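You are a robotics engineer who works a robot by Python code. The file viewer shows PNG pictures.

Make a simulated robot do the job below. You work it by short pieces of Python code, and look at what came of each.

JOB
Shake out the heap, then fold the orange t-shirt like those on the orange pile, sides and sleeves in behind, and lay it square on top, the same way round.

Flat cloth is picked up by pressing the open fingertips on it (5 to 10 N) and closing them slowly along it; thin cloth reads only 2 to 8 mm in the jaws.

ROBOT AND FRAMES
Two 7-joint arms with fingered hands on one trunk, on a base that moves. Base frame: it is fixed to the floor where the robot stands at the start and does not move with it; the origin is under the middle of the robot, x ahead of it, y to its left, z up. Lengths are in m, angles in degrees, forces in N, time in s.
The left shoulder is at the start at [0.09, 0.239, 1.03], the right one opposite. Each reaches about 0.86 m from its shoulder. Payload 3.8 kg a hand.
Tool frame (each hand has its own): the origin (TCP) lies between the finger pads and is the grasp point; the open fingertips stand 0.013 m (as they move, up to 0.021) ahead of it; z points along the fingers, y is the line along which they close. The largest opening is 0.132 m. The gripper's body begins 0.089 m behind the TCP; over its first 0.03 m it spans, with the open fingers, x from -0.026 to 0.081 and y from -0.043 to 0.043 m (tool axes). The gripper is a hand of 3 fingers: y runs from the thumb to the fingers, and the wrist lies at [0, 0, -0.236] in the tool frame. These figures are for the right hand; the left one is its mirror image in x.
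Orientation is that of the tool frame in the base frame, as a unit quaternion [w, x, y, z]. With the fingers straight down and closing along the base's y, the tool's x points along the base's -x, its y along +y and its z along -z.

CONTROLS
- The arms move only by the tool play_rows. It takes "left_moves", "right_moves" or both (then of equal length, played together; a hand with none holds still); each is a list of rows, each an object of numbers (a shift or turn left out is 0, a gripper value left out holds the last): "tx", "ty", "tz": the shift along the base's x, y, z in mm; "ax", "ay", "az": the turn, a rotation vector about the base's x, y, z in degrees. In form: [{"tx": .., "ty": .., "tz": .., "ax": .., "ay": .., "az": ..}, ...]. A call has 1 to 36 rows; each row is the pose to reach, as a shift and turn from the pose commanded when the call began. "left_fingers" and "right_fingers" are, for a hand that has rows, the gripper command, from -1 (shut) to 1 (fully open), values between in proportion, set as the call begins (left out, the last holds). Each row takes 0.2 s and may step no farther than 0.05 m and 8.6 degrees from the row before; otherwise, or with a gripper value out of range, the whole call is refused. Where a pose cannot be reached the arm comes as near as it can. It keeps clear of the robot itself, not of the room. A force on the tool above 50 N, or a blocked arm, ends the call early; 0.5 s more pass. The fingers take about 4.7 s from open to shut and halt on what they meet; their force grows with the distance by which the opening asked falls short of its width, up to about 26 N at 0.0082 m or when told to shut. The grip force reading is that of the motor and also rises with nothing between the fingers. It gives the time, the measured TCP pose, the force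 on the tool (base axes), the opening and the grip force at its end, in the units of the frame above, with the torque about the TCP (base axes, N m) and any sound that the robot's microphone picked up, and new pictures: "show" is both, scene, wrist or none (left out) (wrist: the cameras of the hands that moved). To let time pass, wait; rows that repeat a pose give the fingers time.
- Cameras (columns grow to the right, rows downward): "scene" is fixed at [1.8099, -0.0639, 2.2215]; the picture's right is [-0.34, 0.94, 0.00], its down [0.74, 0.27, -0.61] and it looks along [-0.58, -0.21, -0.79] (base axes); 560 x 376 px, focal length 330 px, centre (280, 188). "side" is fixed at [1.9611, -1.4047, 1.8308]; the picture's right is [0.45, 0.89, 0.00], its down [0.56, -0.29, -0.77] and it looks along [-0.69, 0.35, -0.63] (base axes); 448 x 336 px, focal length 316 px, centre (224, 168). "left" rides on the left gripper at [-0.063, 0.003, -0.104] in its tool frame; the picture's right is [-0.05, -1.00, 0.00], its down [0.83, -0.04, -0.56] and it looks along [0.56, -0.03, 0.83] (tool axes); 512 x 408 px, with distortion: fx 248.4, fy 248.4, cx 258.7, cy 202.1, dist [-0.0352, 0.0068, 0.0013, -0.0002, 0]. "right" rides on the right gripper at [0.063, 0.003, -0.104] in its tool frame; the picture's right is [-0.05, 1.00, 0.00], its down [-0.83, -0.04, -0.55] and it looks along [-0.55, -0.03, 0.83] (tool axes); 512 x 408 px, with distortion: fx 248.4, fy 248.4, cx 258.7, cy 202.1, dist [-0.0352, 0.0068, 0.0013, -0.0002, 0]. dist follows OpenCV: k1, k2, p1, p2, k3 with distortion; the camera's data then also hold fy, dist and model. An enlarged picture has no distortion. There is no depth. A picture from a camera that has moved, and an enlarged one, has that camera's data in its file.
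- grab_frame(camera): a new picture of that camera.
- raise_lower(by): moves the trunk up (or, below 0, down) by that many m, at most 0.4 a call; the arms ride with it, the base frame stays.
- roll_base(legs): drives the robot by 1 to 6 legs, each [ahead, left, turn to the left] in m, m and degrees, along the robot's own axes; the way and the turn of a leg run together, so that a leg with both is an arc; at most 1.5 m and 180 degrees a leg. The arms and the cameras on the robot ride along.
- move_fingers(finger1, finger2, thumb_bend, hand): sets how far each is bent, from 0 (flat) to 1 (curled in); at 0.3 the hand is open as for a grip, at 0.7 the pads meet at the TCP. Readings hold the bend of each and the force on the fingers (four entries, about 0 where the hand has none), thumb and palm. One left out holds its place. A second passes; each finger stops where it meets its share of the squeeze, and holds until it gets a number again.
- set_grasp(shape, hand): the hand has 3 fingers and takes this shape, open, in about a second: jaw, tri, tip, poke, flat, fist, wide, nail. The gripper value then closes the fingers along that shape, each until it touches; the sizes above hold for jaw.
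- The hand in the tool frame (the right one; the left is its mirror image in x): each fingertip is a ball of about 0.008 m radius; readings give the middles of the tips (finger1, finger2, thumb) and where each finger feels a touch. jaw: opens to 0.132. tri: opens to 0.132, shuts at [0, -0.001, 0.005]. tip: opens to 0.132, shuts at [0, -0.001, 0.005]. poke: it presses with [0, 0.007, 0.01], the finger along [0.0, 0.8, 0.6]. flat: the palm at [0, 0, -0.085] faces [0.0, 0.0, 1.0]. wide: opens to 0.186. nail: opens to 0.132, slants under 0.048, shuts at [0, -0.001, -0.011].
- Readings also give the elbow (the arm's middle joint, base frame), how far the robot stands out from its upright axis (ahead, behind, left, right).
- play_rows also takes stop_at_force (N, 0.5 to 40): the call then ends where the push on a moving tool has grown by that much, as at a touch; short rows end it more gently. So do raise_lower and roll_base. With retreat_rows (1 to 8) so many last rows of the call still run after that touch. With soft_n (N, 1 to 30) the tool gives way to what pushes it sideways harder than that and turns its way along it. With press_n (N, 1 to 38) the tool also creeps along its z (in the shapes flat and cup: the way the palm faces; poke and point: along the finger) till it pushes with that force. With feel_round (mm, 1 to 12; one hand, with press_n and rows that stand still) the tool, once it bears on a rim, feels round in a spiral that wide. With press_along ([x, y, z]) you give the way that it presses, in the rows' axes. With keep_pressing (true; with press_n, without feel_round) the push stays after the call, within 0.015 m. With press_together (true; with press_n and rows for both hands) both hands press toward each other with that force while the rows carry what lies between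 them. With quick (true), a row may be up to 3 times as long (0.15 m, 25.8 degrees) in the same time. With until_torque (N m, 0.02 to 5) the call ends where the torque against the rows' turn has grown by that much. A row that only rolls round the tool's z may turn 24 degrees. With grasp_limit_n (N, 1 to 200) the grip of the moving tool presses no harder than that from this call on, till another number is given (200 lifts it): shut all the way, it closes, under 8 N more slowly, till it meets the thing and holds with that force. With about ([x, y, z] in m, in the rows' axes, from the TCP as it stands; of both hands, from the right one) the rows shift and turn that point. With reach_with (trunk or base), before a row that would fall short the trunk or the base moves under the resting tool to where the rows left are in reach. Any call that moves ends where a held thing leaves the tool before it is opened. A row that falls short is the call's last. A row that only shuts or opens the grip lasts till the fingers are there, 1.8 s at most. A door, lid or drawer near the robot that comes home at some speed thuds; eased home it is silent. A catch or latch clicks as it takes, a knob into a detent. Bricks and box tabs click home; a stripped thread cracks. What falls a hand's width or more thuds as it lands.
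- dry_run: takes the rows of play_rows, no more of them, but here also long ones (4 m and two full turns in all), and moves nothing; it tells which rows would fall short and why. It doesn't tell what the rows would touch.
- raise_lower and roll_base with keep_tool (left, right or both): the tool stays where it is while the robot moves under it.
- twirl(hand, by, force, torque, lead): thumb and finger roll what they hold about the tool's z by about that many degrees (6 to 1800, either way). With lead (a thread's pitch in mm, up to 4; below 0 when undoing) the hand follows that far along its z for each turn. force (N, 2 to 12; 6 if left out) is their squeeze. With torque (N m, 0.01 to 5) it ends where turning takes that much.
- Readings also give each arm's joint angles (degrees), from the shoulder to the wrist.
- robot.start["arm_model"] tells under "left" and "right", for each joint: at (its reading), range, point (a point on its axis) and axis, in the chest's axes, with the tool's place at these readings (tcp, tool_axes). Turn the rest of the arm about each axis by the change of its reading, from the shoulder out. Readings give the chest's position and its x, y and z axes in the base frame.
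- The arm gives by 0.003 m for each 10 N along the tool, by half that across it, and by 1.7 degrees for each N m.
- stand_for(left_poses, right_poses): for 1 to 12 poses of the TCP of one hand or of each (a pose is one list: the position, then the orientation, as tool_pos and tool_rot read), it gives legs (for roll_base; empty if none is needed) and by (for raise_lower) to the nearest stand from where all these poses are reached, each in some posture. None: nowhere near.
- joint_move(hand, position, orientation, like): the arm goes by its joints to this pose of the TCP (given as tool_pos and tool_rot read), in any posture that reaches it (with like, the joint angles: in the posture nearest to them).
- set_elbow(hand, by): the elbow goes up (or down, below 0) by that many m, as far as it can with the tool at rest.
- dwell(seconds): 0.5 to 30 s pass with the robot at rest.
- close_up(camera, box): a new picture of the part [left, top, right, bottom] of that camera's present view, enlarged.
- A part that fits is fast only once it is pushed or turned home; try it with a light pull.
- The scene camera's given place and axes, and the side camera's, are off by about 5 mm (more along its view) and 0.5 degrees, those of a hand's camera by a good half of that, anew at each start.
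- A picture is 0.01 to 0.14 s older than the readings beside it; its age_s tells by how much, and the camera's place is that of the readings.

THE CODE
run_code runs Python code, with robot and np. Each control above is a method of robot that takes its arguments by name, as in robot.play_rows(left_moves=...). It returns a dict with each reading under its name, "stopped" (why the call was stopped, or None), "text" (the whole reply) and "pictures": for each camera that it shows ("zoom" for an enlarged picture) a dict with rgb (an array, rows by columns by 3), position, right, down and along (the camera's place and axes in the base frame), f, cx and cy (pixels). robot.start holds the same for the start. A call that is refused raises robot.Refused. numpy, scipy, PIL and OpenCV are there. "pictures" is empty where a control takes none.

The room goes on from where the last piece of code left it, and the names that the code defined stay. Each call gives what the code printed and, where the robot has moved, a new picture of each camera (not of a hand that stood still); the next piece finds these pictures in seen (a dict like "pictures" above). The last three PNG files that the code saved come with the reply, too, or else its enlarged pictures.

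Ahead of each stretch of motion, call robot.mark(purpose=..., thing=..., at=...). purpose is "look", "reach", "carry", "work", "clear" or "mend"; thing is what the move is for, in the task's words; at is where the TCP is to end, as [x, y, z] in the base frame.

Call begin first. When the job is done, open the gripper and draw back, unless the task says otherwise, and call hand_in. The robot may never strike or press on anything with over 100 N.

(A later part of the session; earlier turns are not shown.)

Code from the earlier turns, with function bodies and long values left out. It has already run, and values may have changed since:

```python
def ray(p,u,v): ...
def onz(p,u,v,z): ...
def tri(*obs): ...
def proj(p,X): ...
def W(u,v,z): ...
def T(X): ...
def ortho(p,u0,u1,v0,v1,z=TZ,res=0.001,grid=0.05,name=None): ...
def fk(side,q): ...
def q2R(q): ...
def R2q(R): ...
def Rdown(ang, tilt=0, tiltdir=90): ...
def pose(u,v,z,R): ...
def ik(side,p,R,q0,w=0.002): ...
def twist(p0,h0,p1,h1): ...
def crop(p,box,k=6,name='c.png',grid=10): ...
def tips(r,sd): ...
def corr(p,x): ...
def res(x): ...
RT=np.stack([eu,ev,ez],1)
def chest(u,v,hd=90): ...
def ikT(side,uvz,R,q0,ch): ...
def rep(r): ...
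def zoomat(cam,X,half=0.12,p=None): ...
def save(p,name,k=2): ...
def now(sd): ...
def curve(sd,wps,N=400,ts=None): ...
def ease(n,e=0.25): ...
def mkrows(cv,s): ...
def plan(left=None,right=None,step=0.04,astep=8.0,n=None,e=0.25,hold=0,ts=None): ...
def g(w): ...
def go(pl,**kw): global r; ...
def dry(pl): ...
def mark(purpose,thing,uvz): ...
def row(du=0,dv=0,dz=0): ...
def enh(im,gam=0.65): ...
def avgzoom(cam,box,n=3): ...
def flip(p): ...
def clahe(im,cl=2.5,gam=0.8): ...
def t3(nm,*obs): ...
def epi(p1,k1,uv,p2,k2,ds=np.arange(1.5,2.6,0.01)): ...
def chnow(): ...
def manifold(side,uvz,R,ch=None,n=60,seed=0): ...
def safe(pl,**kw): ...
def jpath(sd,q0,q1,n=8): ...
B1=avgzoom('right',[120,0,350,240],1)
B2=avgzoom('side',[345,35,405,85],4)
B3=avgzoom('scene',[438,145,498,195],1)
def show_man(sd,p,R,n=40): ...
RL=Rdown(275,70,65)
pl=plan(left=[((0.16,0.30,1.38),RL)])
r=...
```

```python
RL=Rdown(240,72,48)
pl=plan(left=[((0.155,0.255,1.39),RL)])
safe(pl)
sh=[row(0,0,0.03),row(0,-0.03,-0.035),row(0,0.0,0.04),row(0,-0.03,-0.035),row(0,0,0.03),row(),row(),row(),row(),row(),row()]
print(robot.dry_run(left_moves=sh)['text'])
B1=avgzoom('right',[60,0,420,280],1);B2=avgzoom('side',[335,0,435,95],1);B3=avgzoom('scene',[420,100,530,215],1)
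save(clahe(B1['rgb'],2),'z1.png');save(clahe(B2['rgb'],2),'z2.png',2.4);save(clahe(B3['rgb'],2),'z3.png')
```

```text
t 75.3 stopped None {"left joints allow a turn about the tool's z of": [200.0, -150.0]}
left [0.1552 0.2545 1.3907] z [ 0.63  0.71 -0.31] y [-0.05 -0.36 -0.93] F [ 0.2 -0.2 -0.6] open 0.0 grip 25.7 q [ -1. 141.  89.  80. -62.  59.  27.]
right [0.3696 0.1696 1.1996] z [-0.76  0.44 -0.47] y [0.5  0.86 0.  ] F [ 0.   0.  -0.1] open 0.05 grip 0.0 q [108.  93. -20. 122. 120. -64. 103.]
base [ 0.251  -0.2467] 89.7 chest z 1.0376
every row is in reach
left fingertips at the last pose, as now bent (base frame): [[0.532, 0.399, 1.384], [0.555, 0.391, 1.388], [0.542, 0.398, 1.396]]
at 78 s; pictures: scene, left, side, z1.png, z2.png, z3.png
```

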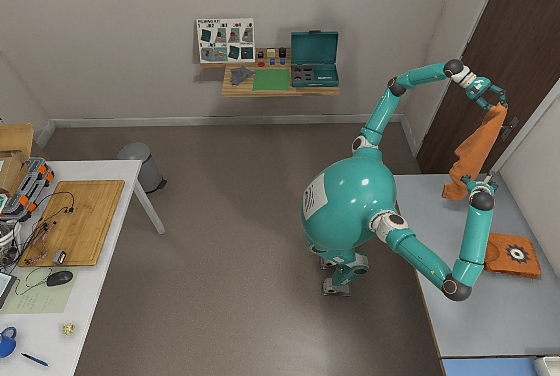

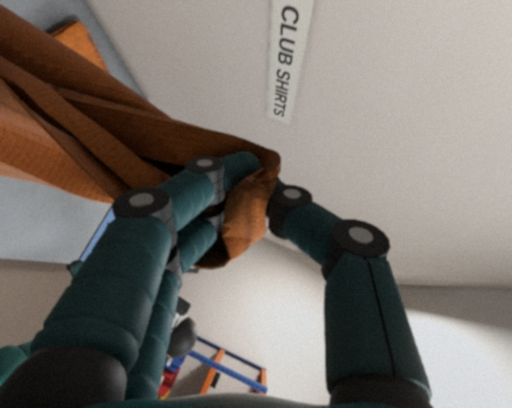

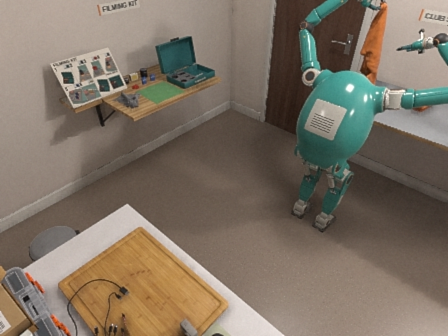

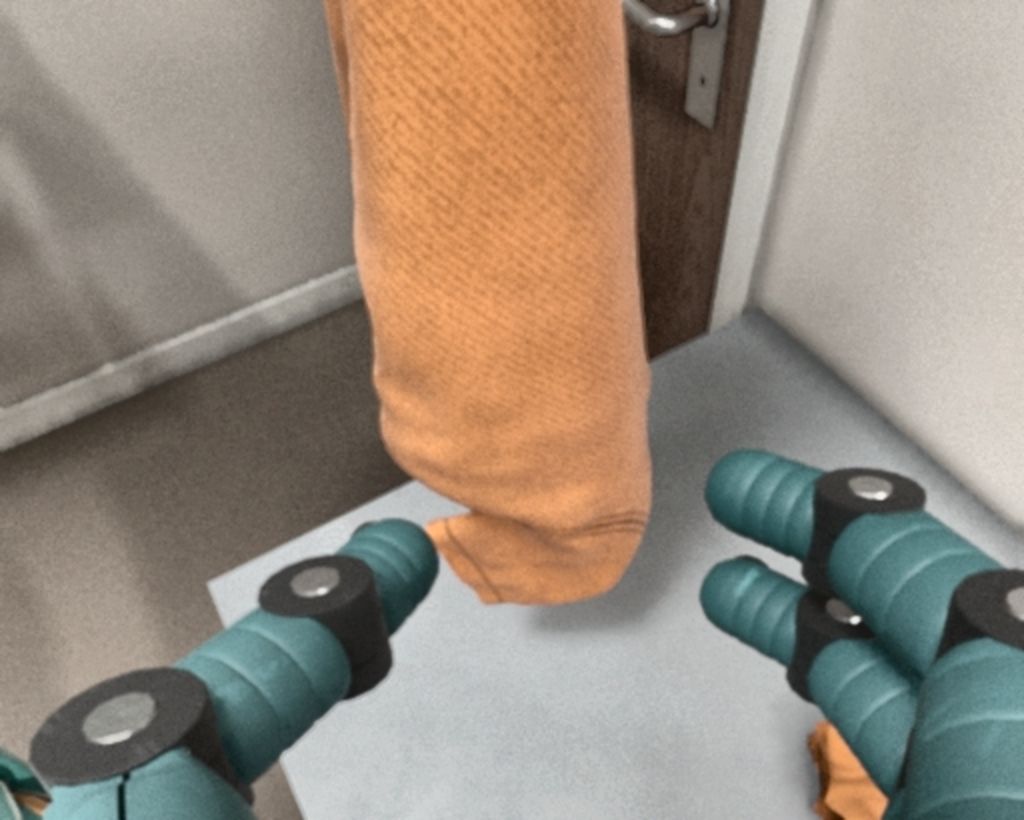

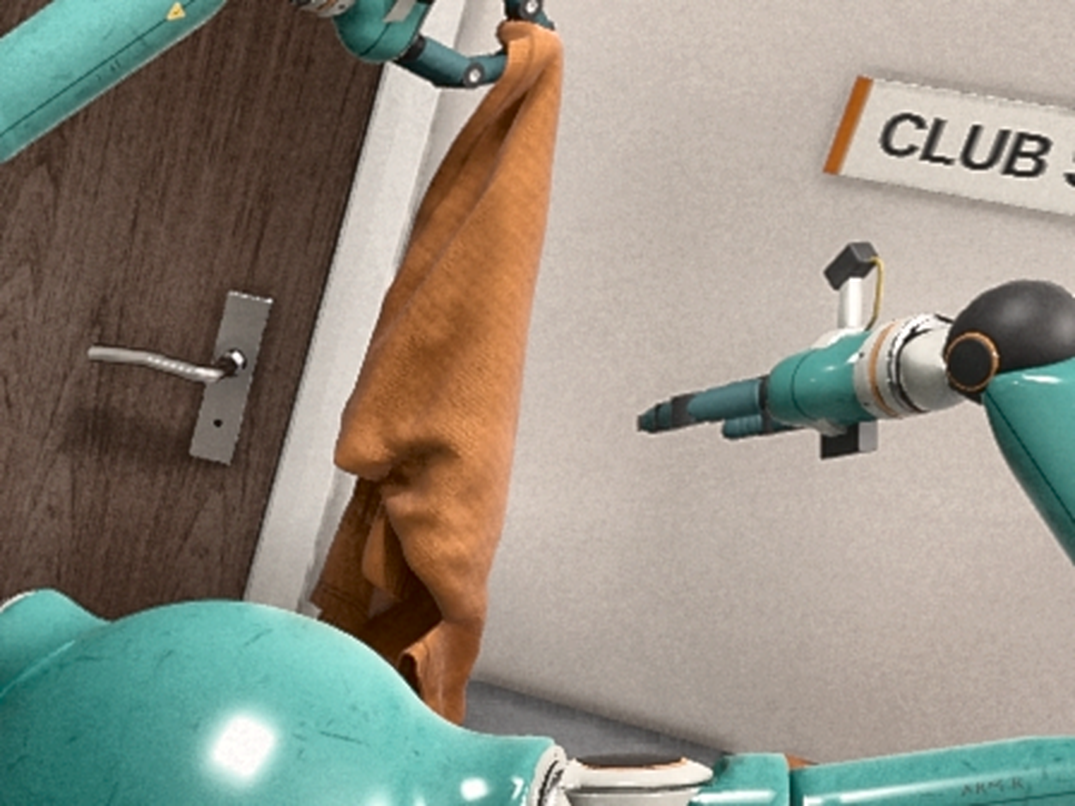

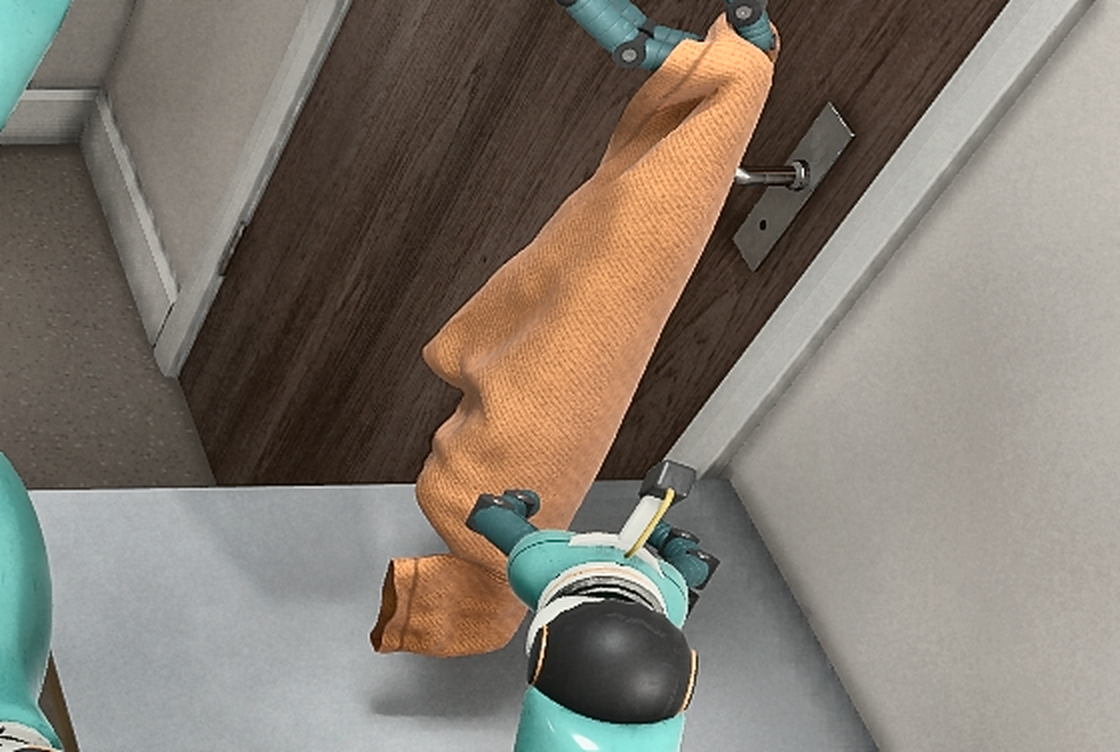

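```python
for p,d in [((0.17,0.19,1.37),5),((0.18,0.16,1.37),-5),((0.19,0.19,1.36),0)]:
    RL=Rdown(90+d,72,d)
    pl=plan(left=[((0.165,0.23,1.38),Rdown(165,72,25)),(p,RL)]);dry(pl)
```

```text
rows 19 every row is in reach
left fingertips at the last pose, as now bent (base frame): [[0.585, 0.342, 1.379], [0.578, 0.339, 1.357], [0.586, 0.33, 1.368]]
rows 20 every row is in reach
left fingertips at the last pose, as now bent (base frame): [[0.606, 0.316, 1.379], [0.599, 0.314, 1.357], [0.604, 0.305, 1.368]]
rows 20 every row is in reach
left fingertips at the last pose, as now bent (base frame): [[0.604, 0.349, 1.369], [0.597, 0.346, 1.347], [0.604, 0.337, 1.358]]
at 81 s; pictures: scene, side
```

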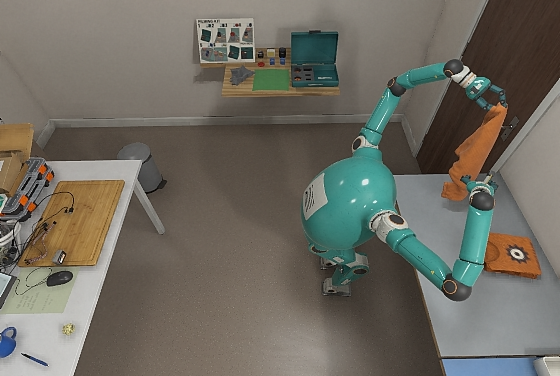

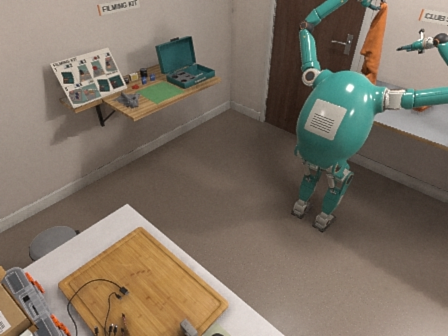

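```python
mark('reach','other hem corner of the orange t-shirt (turned toward the right hand)',(0.24,0.19,1.12))
RL=Rdown(90,72,0)
safe(plan(left=[((0.165,0.23,1.385),Rdown(165,72,25)),((0.175,0.185,1.375),RL)],hold=3))
B1=avgzoom('right',[60,0,420,280],1);B2=avgzoom('side',[335,0,435,95],1);B3=avgzoom('scene',[420,100,530,215],1)
save(clahe(B1['rgb'],2),'z1.png');save(clahe(B2['rgb'],2),'z2.png',2.4);save(clahe(B3['rgb'],2),'z3.png')
```

```text
t 85.4 stopped None {"left joints allow a turn about the tool's z of": [50.0, -310.0]}
left [0.1748 0.1853 1.3753] z [ 0.95  0.   -0.31] y [0.   1.   0.01] F [ 0.6 -0.3 -1.2] open 0.0 grip 25.9 q [ -24.  146.  112.   62.  -23.   79. -122.]
right [0.3697 0.1697 1.1995] z [-0.76  0.44 -0.47] y [ 0.5   0.86 -0.  ] F [-0.1 -0.1  0.1] open 0.05 grip 0.1 q [108.  93. -20. 122. 120. -64. 103.]
base [ 0.2511 -0.2466] 89.7 chest z 1.0375
at 87 s; pictures: scene, left, side, z1.png, z2.png, z3.png
```

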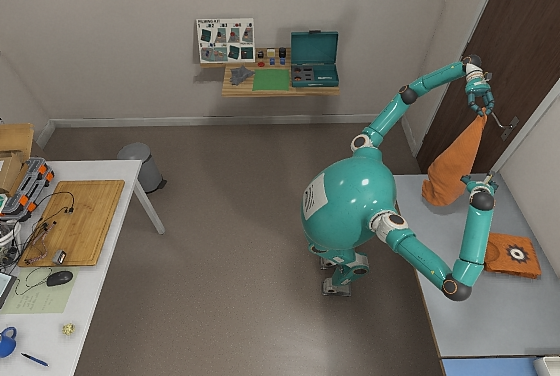

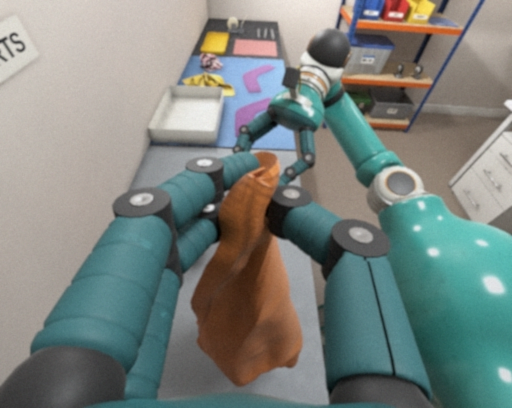

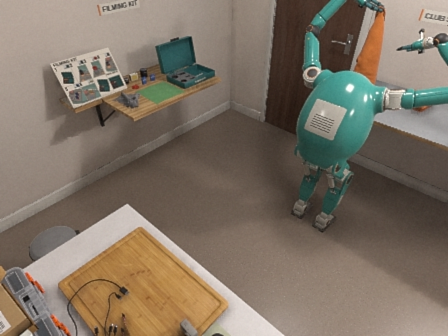

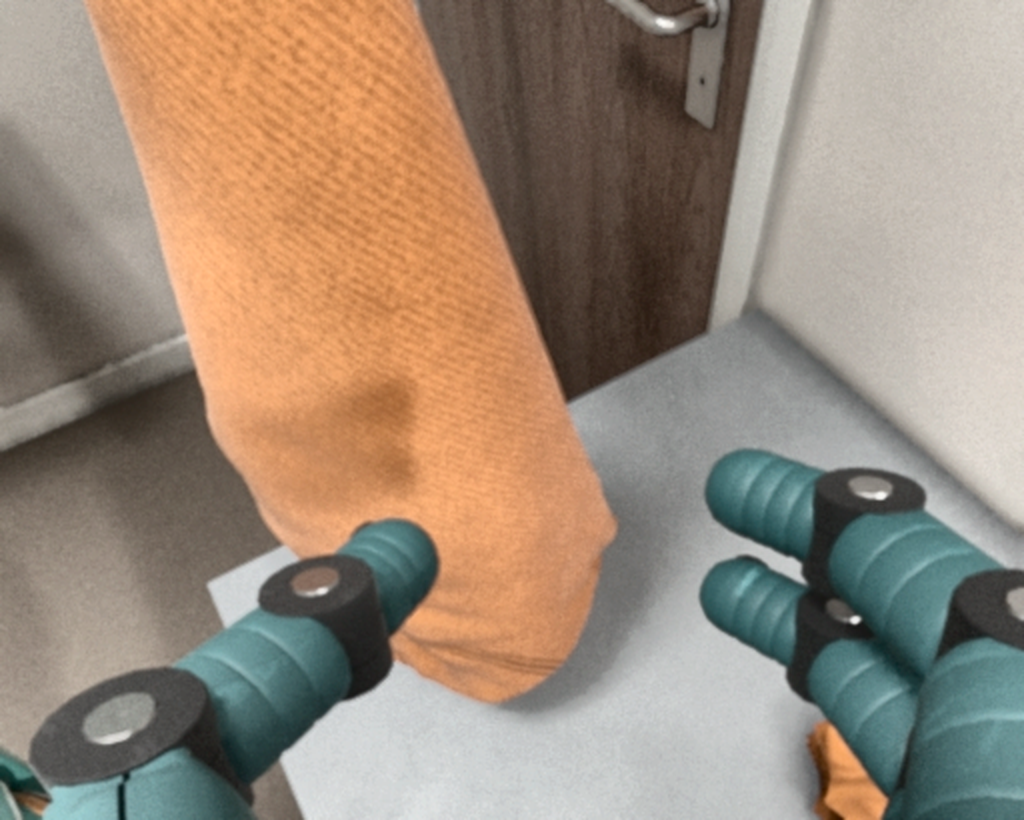

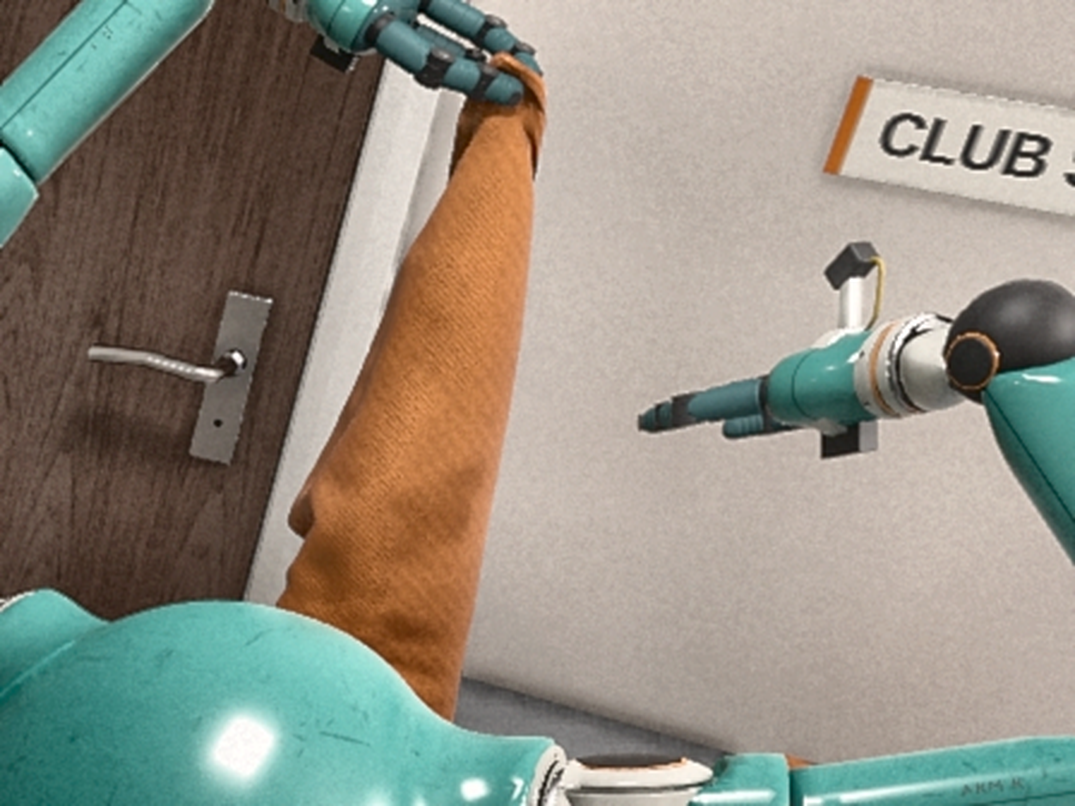

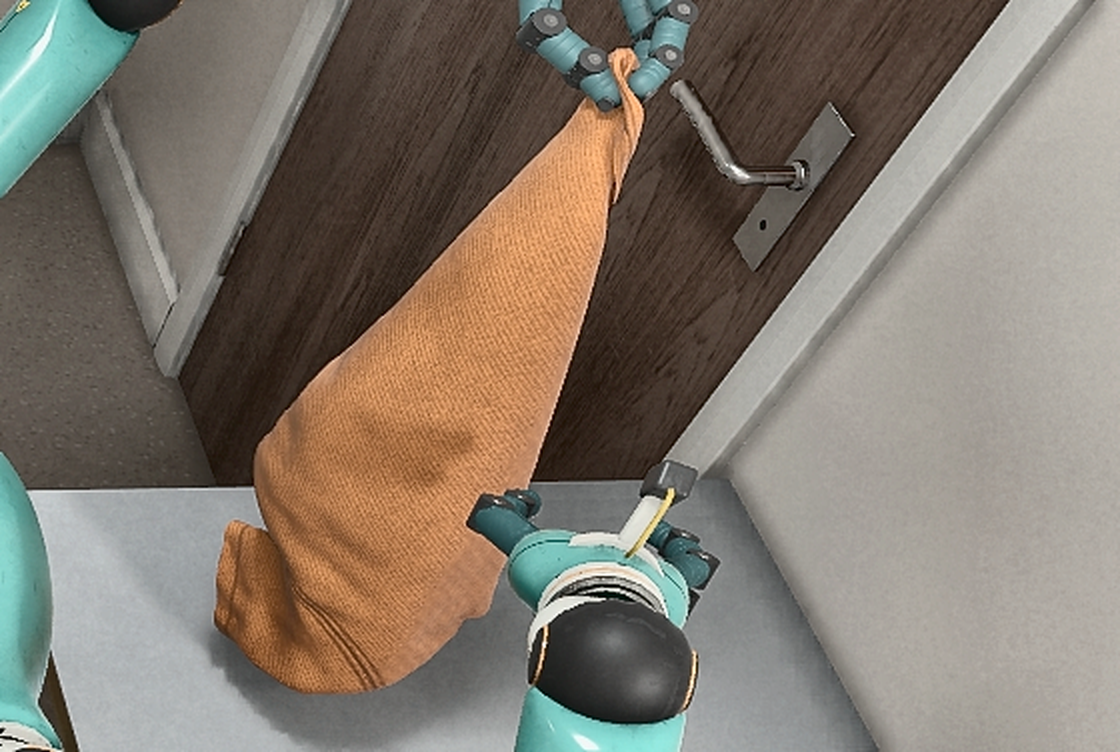

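```python
B4=avgzoom('left',[150,180,350,400],1);B2=avgzoom('side',[335,0,435,95],1);B3=avgzoom('scene',[410,100,520,215],1)
save(clahe(B4['rgb'],2),'z1.png');save(clahe(B2['rgb'],2),'z2.png',2.4);save(clahe(B3['rgb'],2),'z3.png')
```

```text
at 87 s; pictures: z1.png, z2.png, z3.png
```

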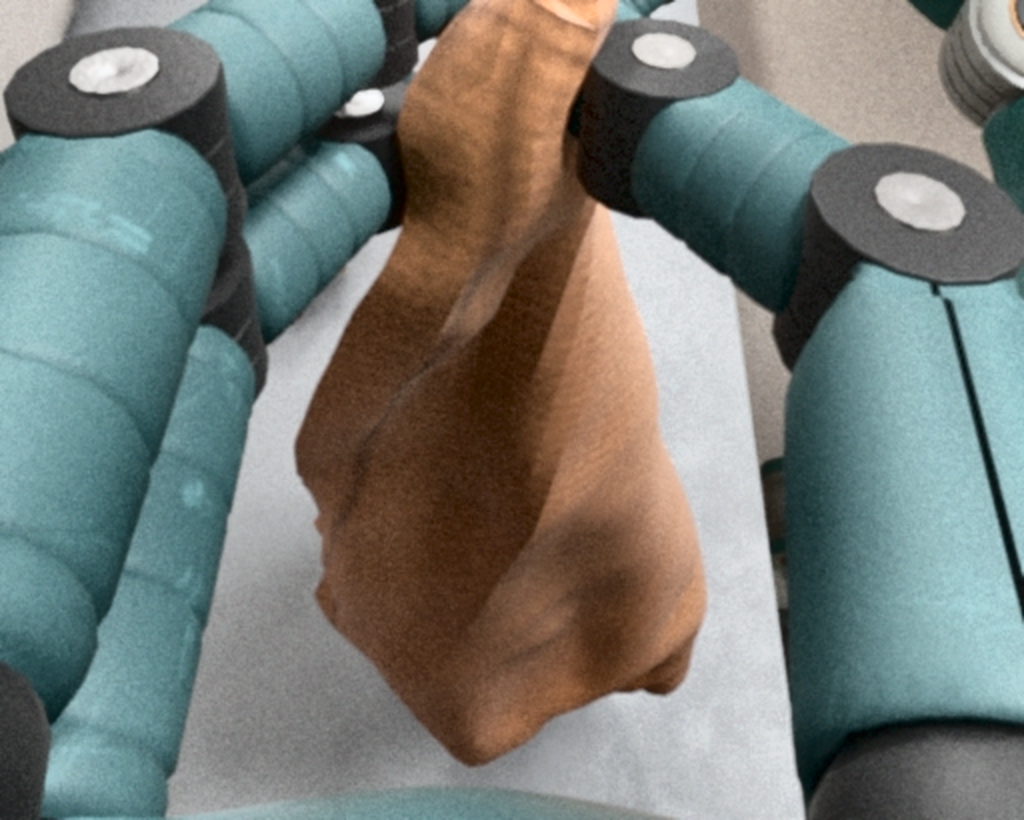

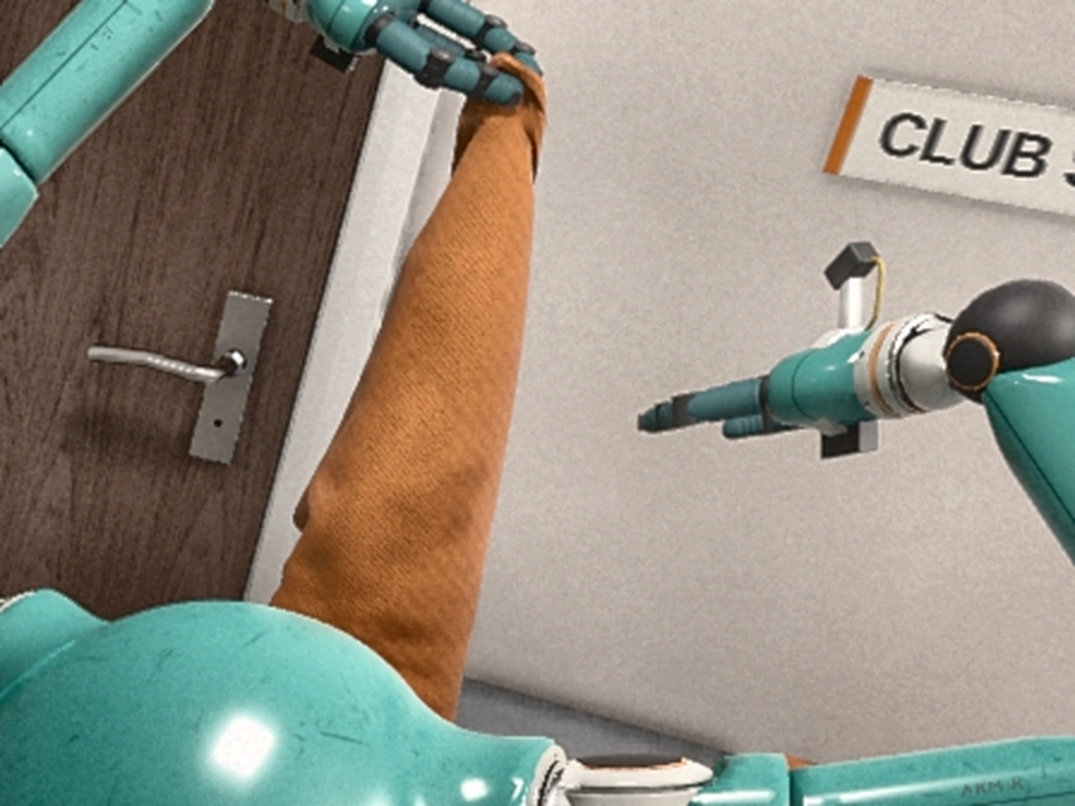

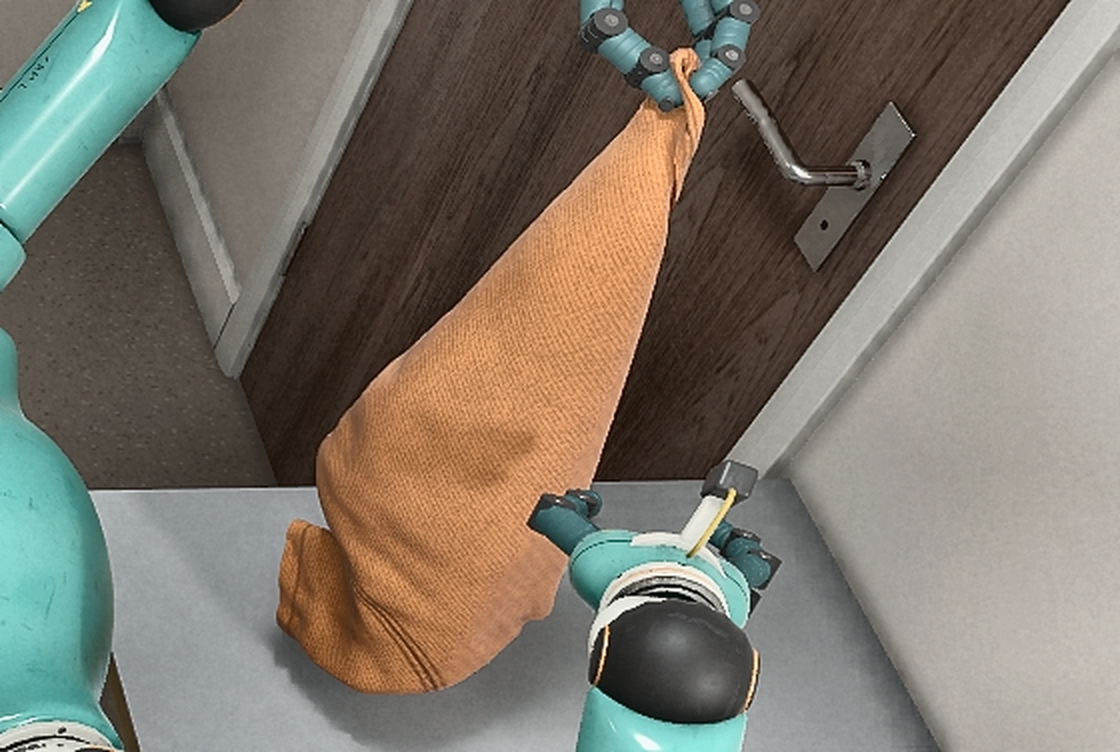

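```python
gl=np.array(r['left_tool_pos'])
def atdist(p,k,uv,D):
    o,d=ray(p,uv[0]/k,uv[1]/k);b_=d@(gl-o);s_=b_+np.sqrt(b_*b_-((gl-o)@(gl-o)-D*D));return T(o+d*s_)
print('B?',atdist(B4,2,(298,450),0.255),'lump',t3('lump',(B4,2,(470,762)),(B2,2.4,(295,522))))
B5=avgzoom('left',[170,230,250,340],4);save(clahe(B5['rgb'],3),'z1.png')
```

```text
lump [0.1074 0.1981 1.0511] [0.0019 0.0019]
B? [0.1906 0.2621 1.1327] lump [0.1074 0.1981 1.0511]
at 87 s; pictures: z1.png
```

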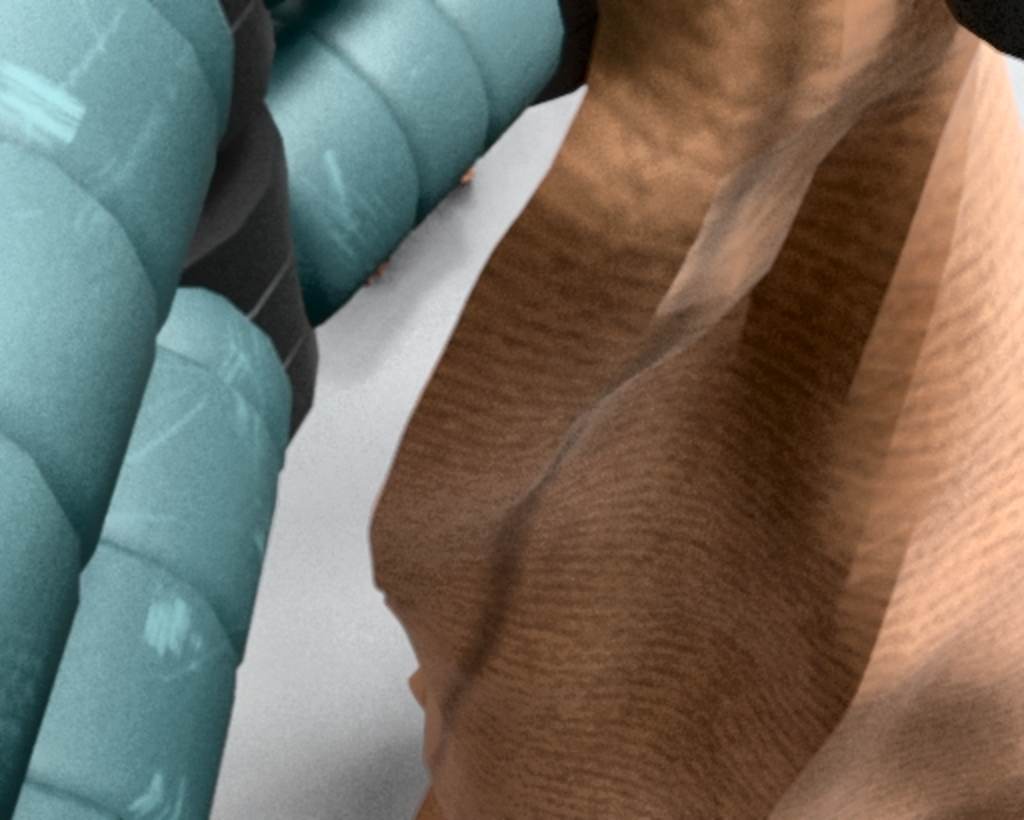

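```python
for p,d,y in [((0.17,0.10,1.365),-30,50),((0.17,0.07,1.365),-35,55),((0.15,0.10,1.365),-25,45),((0.18,0.08,1.36),-40,50)]:
    RL=Rdown(y,72,d)
    pl=plan(left=[(p,RL)],right=[((0.34,0.20,1.13),Rdown(95,72,185))]);dry(pl)
```

```text
rows 6 left hand would fall short: row 4, 5, 6 (row 4: joint 2 at its end (1 is at the shoulder); short by 0.004 m and 2.0 degrees; another posture of the arm reaches the last pose; with reach_with the robot looks for a place from which the rows are in reach)
left fingertips at the last pose, as now bent (base frame): [[0.62, 0.251, 1.374], [0.613, 0.256, 1.352], [0.612, 0.243, 1.362]]
right fingertips at the last pose, as now bent (base frame): [[0.712, 0.431, 1.14], [0.719, 0.434, 1.117], [0.746, 0.372, 1.129]]
rows 6 left hand would fall short: row 5, 6 (row 5: joint 2 at its end (1 is at the shoulder); short by 0.016 m and 5.0 degrees; another posture of the arm reaches the last pose; with reach_with the robot looks for a place from which the rows are in reach)
left fingertips at the last pose, as now bent (base frame): [[0.631, 0.224, 1.374], [0.623, 0.225, 1.351], [0.622, 0.214, 1.363]]
right fingertips at the last pose, as now bent (base frame): [[0.712, 0.431, 1.14], [0.719, 0.434, 1.117], [0.746, 0.372, 1.129]]
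rows 6 every row is in reach
left fingertips at the last pose, as now bent (base frame): [[0.601, 0.243, 1.374], [0.594, 0.251, 1.353], [0.593, 0.236, 1.361]]
right fingertips at the last pose, as now bent (base frame): [[0.712, 0.431, 1.14], [0.719, 0.434, 1.117], [0.746, 0.372, 1.129]]
rows 7 left hand would fall short: row 3, 4, 5, 6, 7 (row 3: joint 2 at its end (1 is at the shoulder); short by 0.008 m and 3.0 degrees; another posture of the arm reaches the last pose; with reach_with the robot looks for a place from which the rows are in reach)
left fingertips at the last pose, as now bent (base frame): [[0.637, 0.236, 1.369], [0.629, 0.238, 1.346], [0.627, 0.227, 1.358]]
right fingertips at the last pose, as now bent (base frame): [[0.712, 0.431, 1.14], [0.719, 0.434, 1.117], [0.746, 0.372, 1.129]]
at 87 s; pictures: scene, side
```

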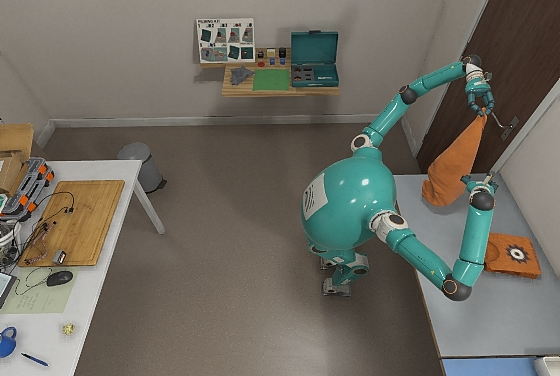

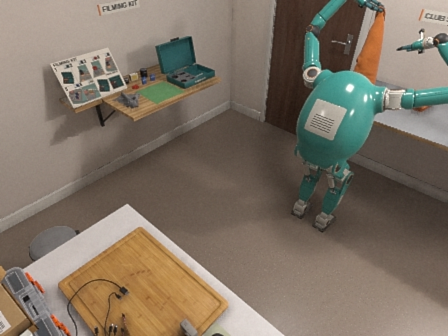

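```python
RL=Rdown(45,72,-25)
safe(plan(left=[((0.15,0.10,1.365),RL)],right=[((0.31,0.20,1.12),Rdown(100,76,190))],n=9,hold=4))
B1=avgzoom('right',[60,0,420,280],1);B4=avgzoom('left',[150,180,350,400],1);B3=avgzoom('scene',[400,100,510,215],1)
B1=avgzoom('right',[100,0,420,250],1)
save(clahe(B1['rgb'],2),'z1.png');save(clahe(B4['rgb'],2),'z2.png',2);save(clahe(B3['rgb'],2),'z3.png')
```

```text
t 89.7 stopped None {"left joints allow a turn about the tool's z of": [20.0, -340.0], "right joints allow a turn about the tool's z of": [140.0, -240.0]}
left [0.1495 0.1001 1.3644] z [ 0.86 -0.4  -0.31] y [0.49 0.81 0.32] F [ 0.9 -0.2 -1.3] open 0.0 grip 26.5 q [ -30.  146.  118.   63.   -7.   94. -150.]
right [0.31   0.2    1.1202] z [-0.96 -0.17 -0.24] y [-0.18  0.98  0.  ] F [-0.  -0.6 -0.4] open 0.05 grip 0.1 q [ 87.  64. -17. 105. 138. -68.  52.]
base [ 0.251  -0.2467] 89.7 chest z 1.0378
at 92 s; pictures: scene, right, left, side, z1.png, z2.png, z3.png
```

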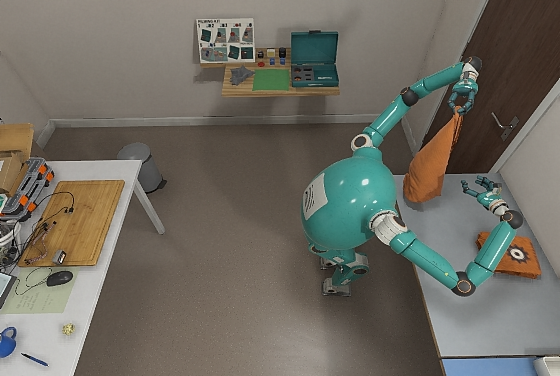

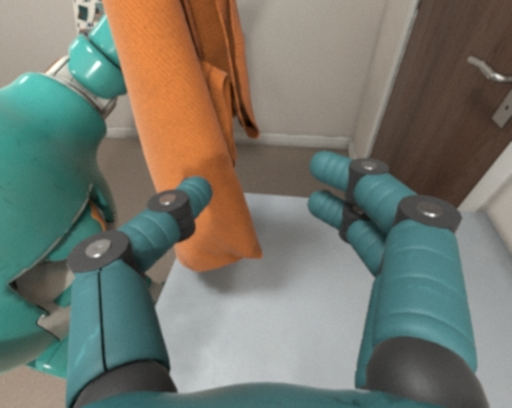

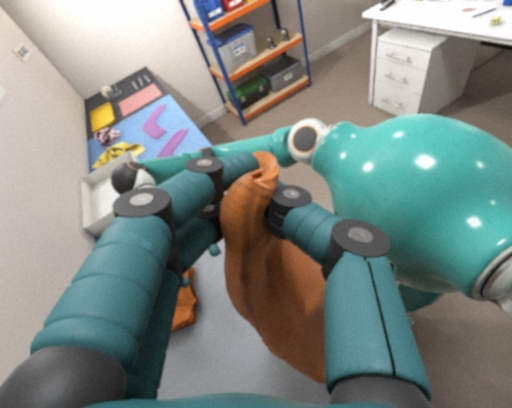

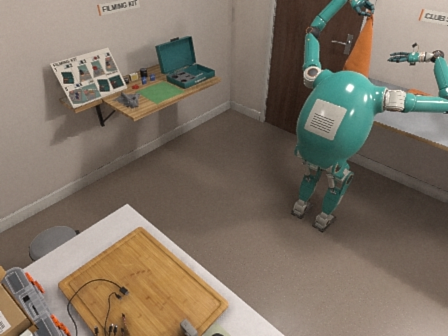

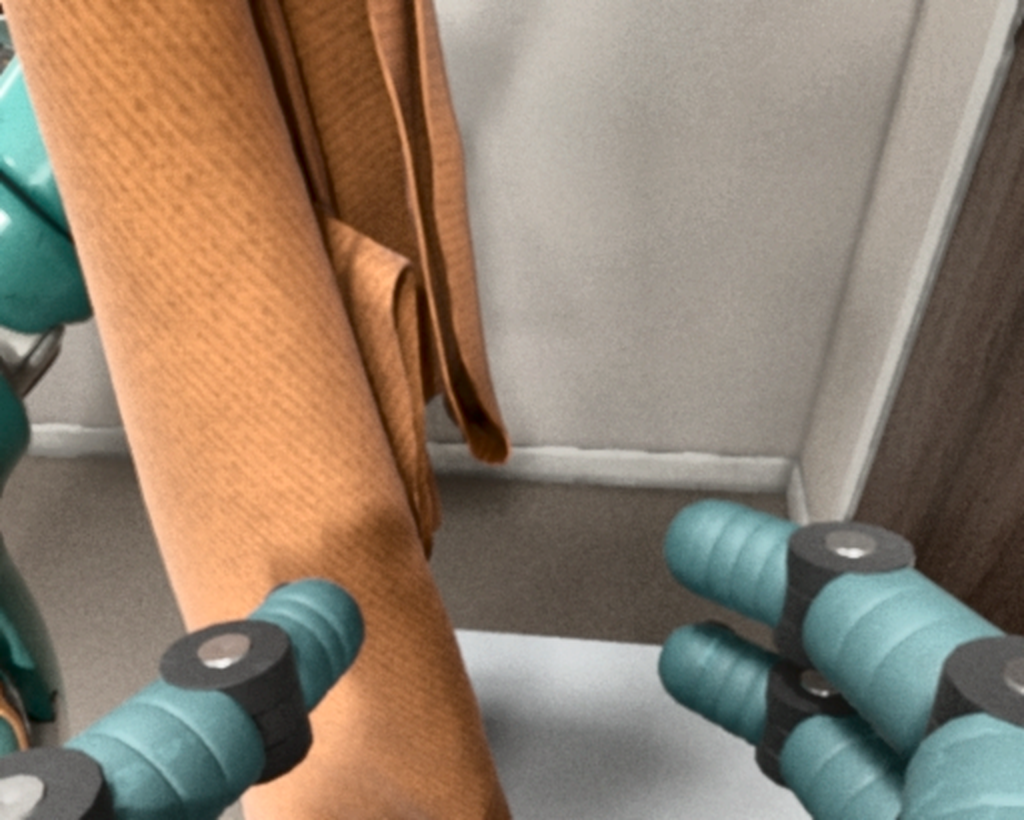

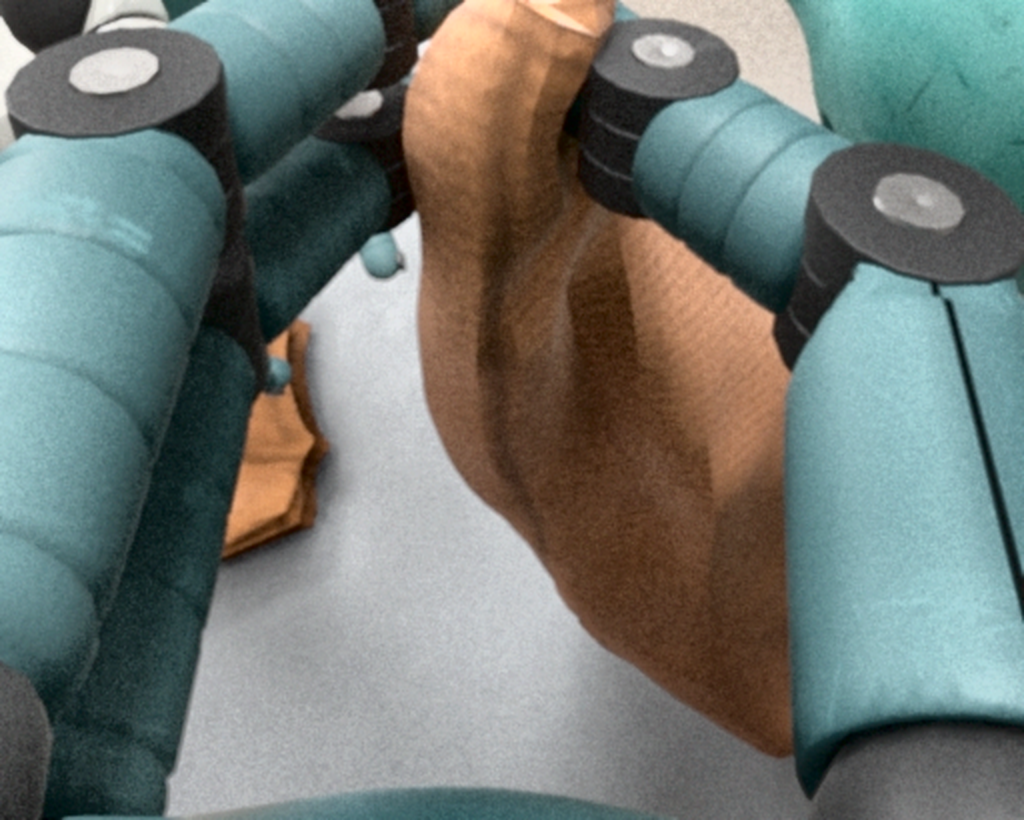

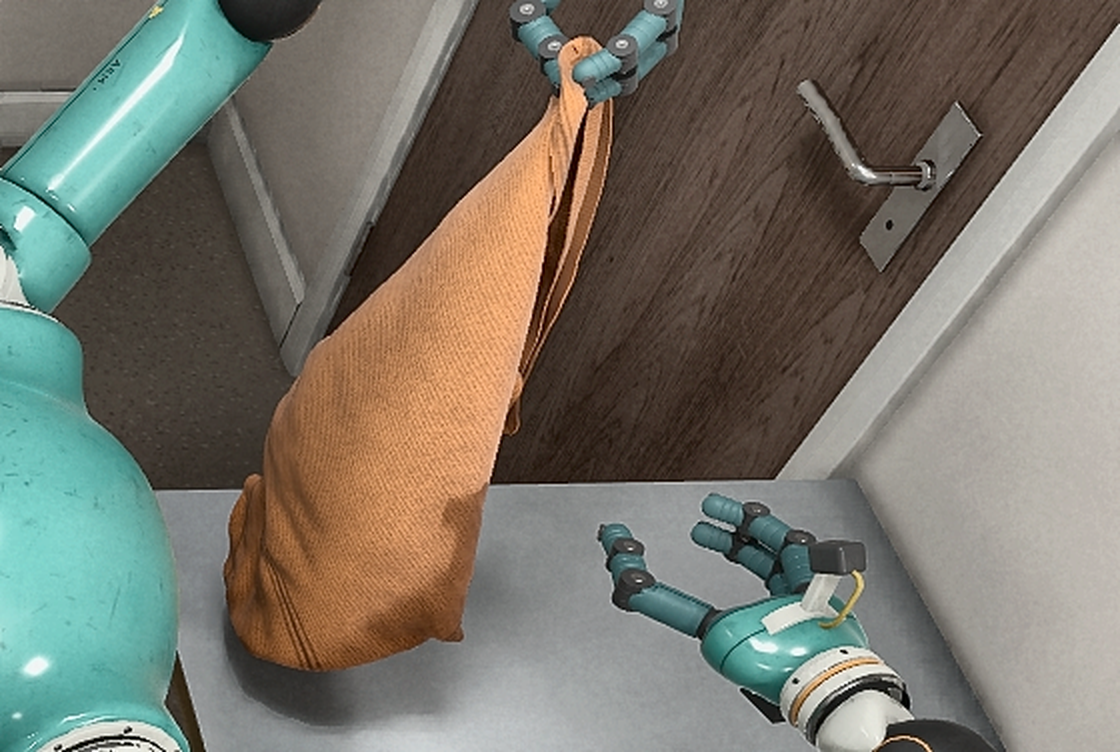

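```python
B1=avgzoom('right',[180,30,310,180],2);B3=avgzoom('scene',[425,140,485,185],1)
save(clahe(B1['rgb'],2),'z1.png');save(clahe(B3['rgb'],2),'z3.png')
```

```text
at 92 s; pictures: z1.png, z3.png
```

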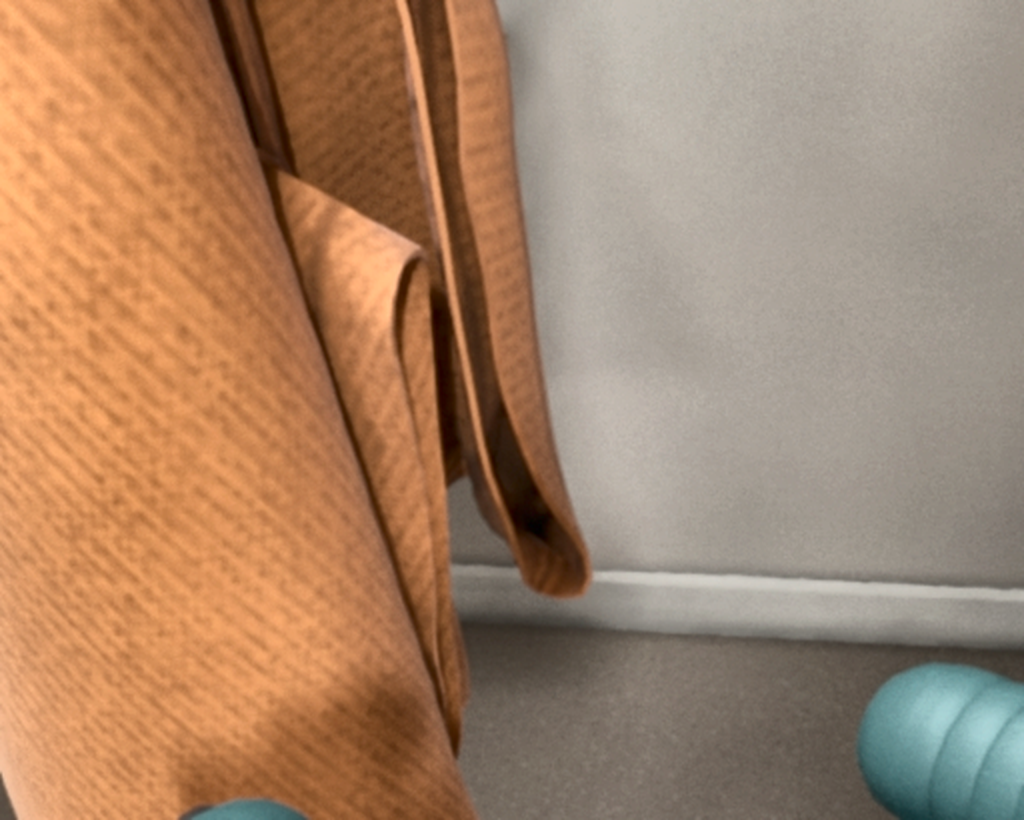

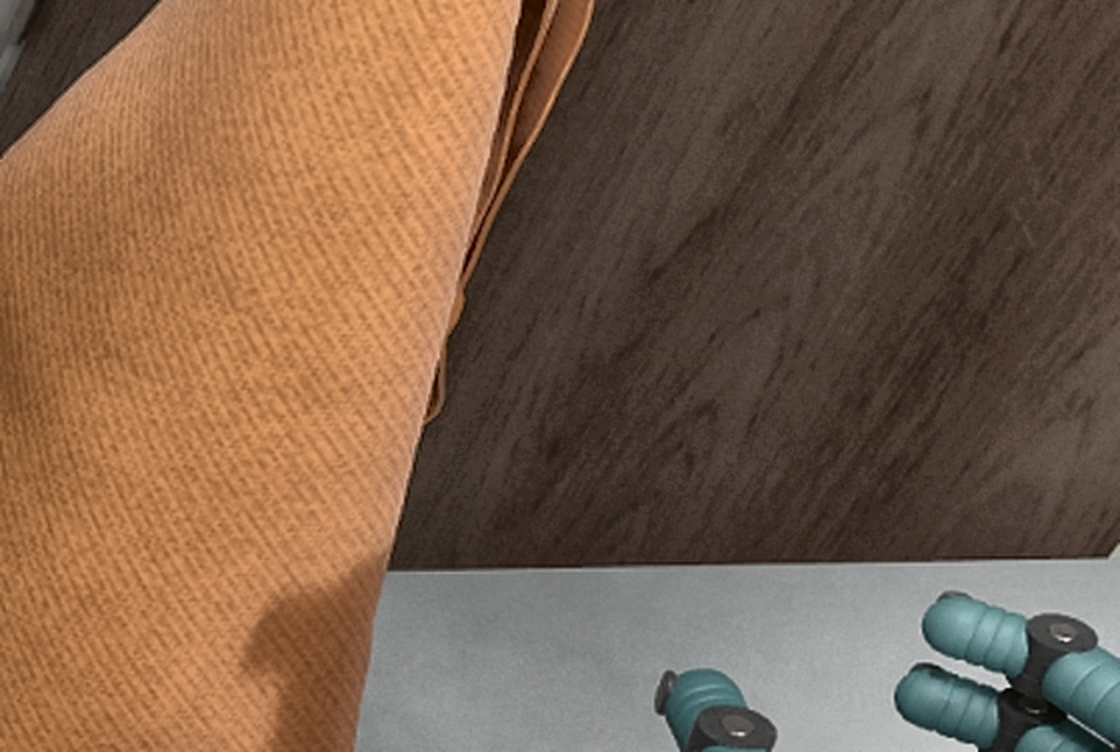

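```python
t3('B',(B1,2,(588,580)),(B3,2,(440,412)))
t3('cuff',(B1,2,(420,252)),(B3,2,(462,300)))
gl=np.array(r['left_tool_pos'])
for D in (0.27,0.28,0.29): print(D,atdist(B1,2,(560,590),D))
```

```text
B [0.1607 0.1724 1.0577] [0.0034 0.0034]
cuff [0.1751 0.1489 1.1238] [0.0004 0.0004]
code44:4: RuntimeWarning: invalid value encountered in sqrt
  o,d=ray(p,uv[0]/k,uv[1]/k);b_=d@(gl-o);s_=b_+np.sqrt(b_*b_-((gl-o)@(gl-o)-D*D));return T(o+d*s_)
0.27 [nan nan nan]
0.28 [nan nan nan]
0.29 [0.2322 0.1807 1.0984]
at 92 s; pictures: none, as the robot has not moved
```

```python
RB=Rdown(110,78,200);zB=(RT.T@RB)[:,2]
GB=np.array([0.146,0.165,1.076])
mark('reach','other hem corner of the orange t-shirt',GB)
safe(plan(right=[(GB-0.045*zB,RB)],step=0.03),right_fingers=g(0.027))
B1=avgzoom('right',[150,40,370,260],1);save(clahe(B1['rgb'],2),'z1.png')
B3=avgzoom('scene',[425,150,485,195],1);save(clahe(B3['rgb'],2),'z3.png')
```

```text
t 93.6 stopped None {"right joints allow a turn about the tool's z of": [140.0, -230.0]}
left [0.1501 0.0998 1.3647] z [ 0.86 -0.4  -0.31] y [0.49 0.81 0.32] F [ 0.7 -0.5 -1.4] open 0.0 grip 25.7 q [ -30.  146.  118.   63.   -7.   94. -150.]
right [0.1876 0.1804 1.0853] z [-0.92 -0.33 -0.21] y [-0.34  0.94 -0.  ] F [ 0.3 -0.6 -0.3] open 0.0259 grip 0.0 q [ 94.  48. -30. 102. 130. -62.  50.]
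base [ 0.251  -0.2467] 89.7 chest z 1.0378
at 94 s; pictures: scene, right, side, z1.png, z3.png
```

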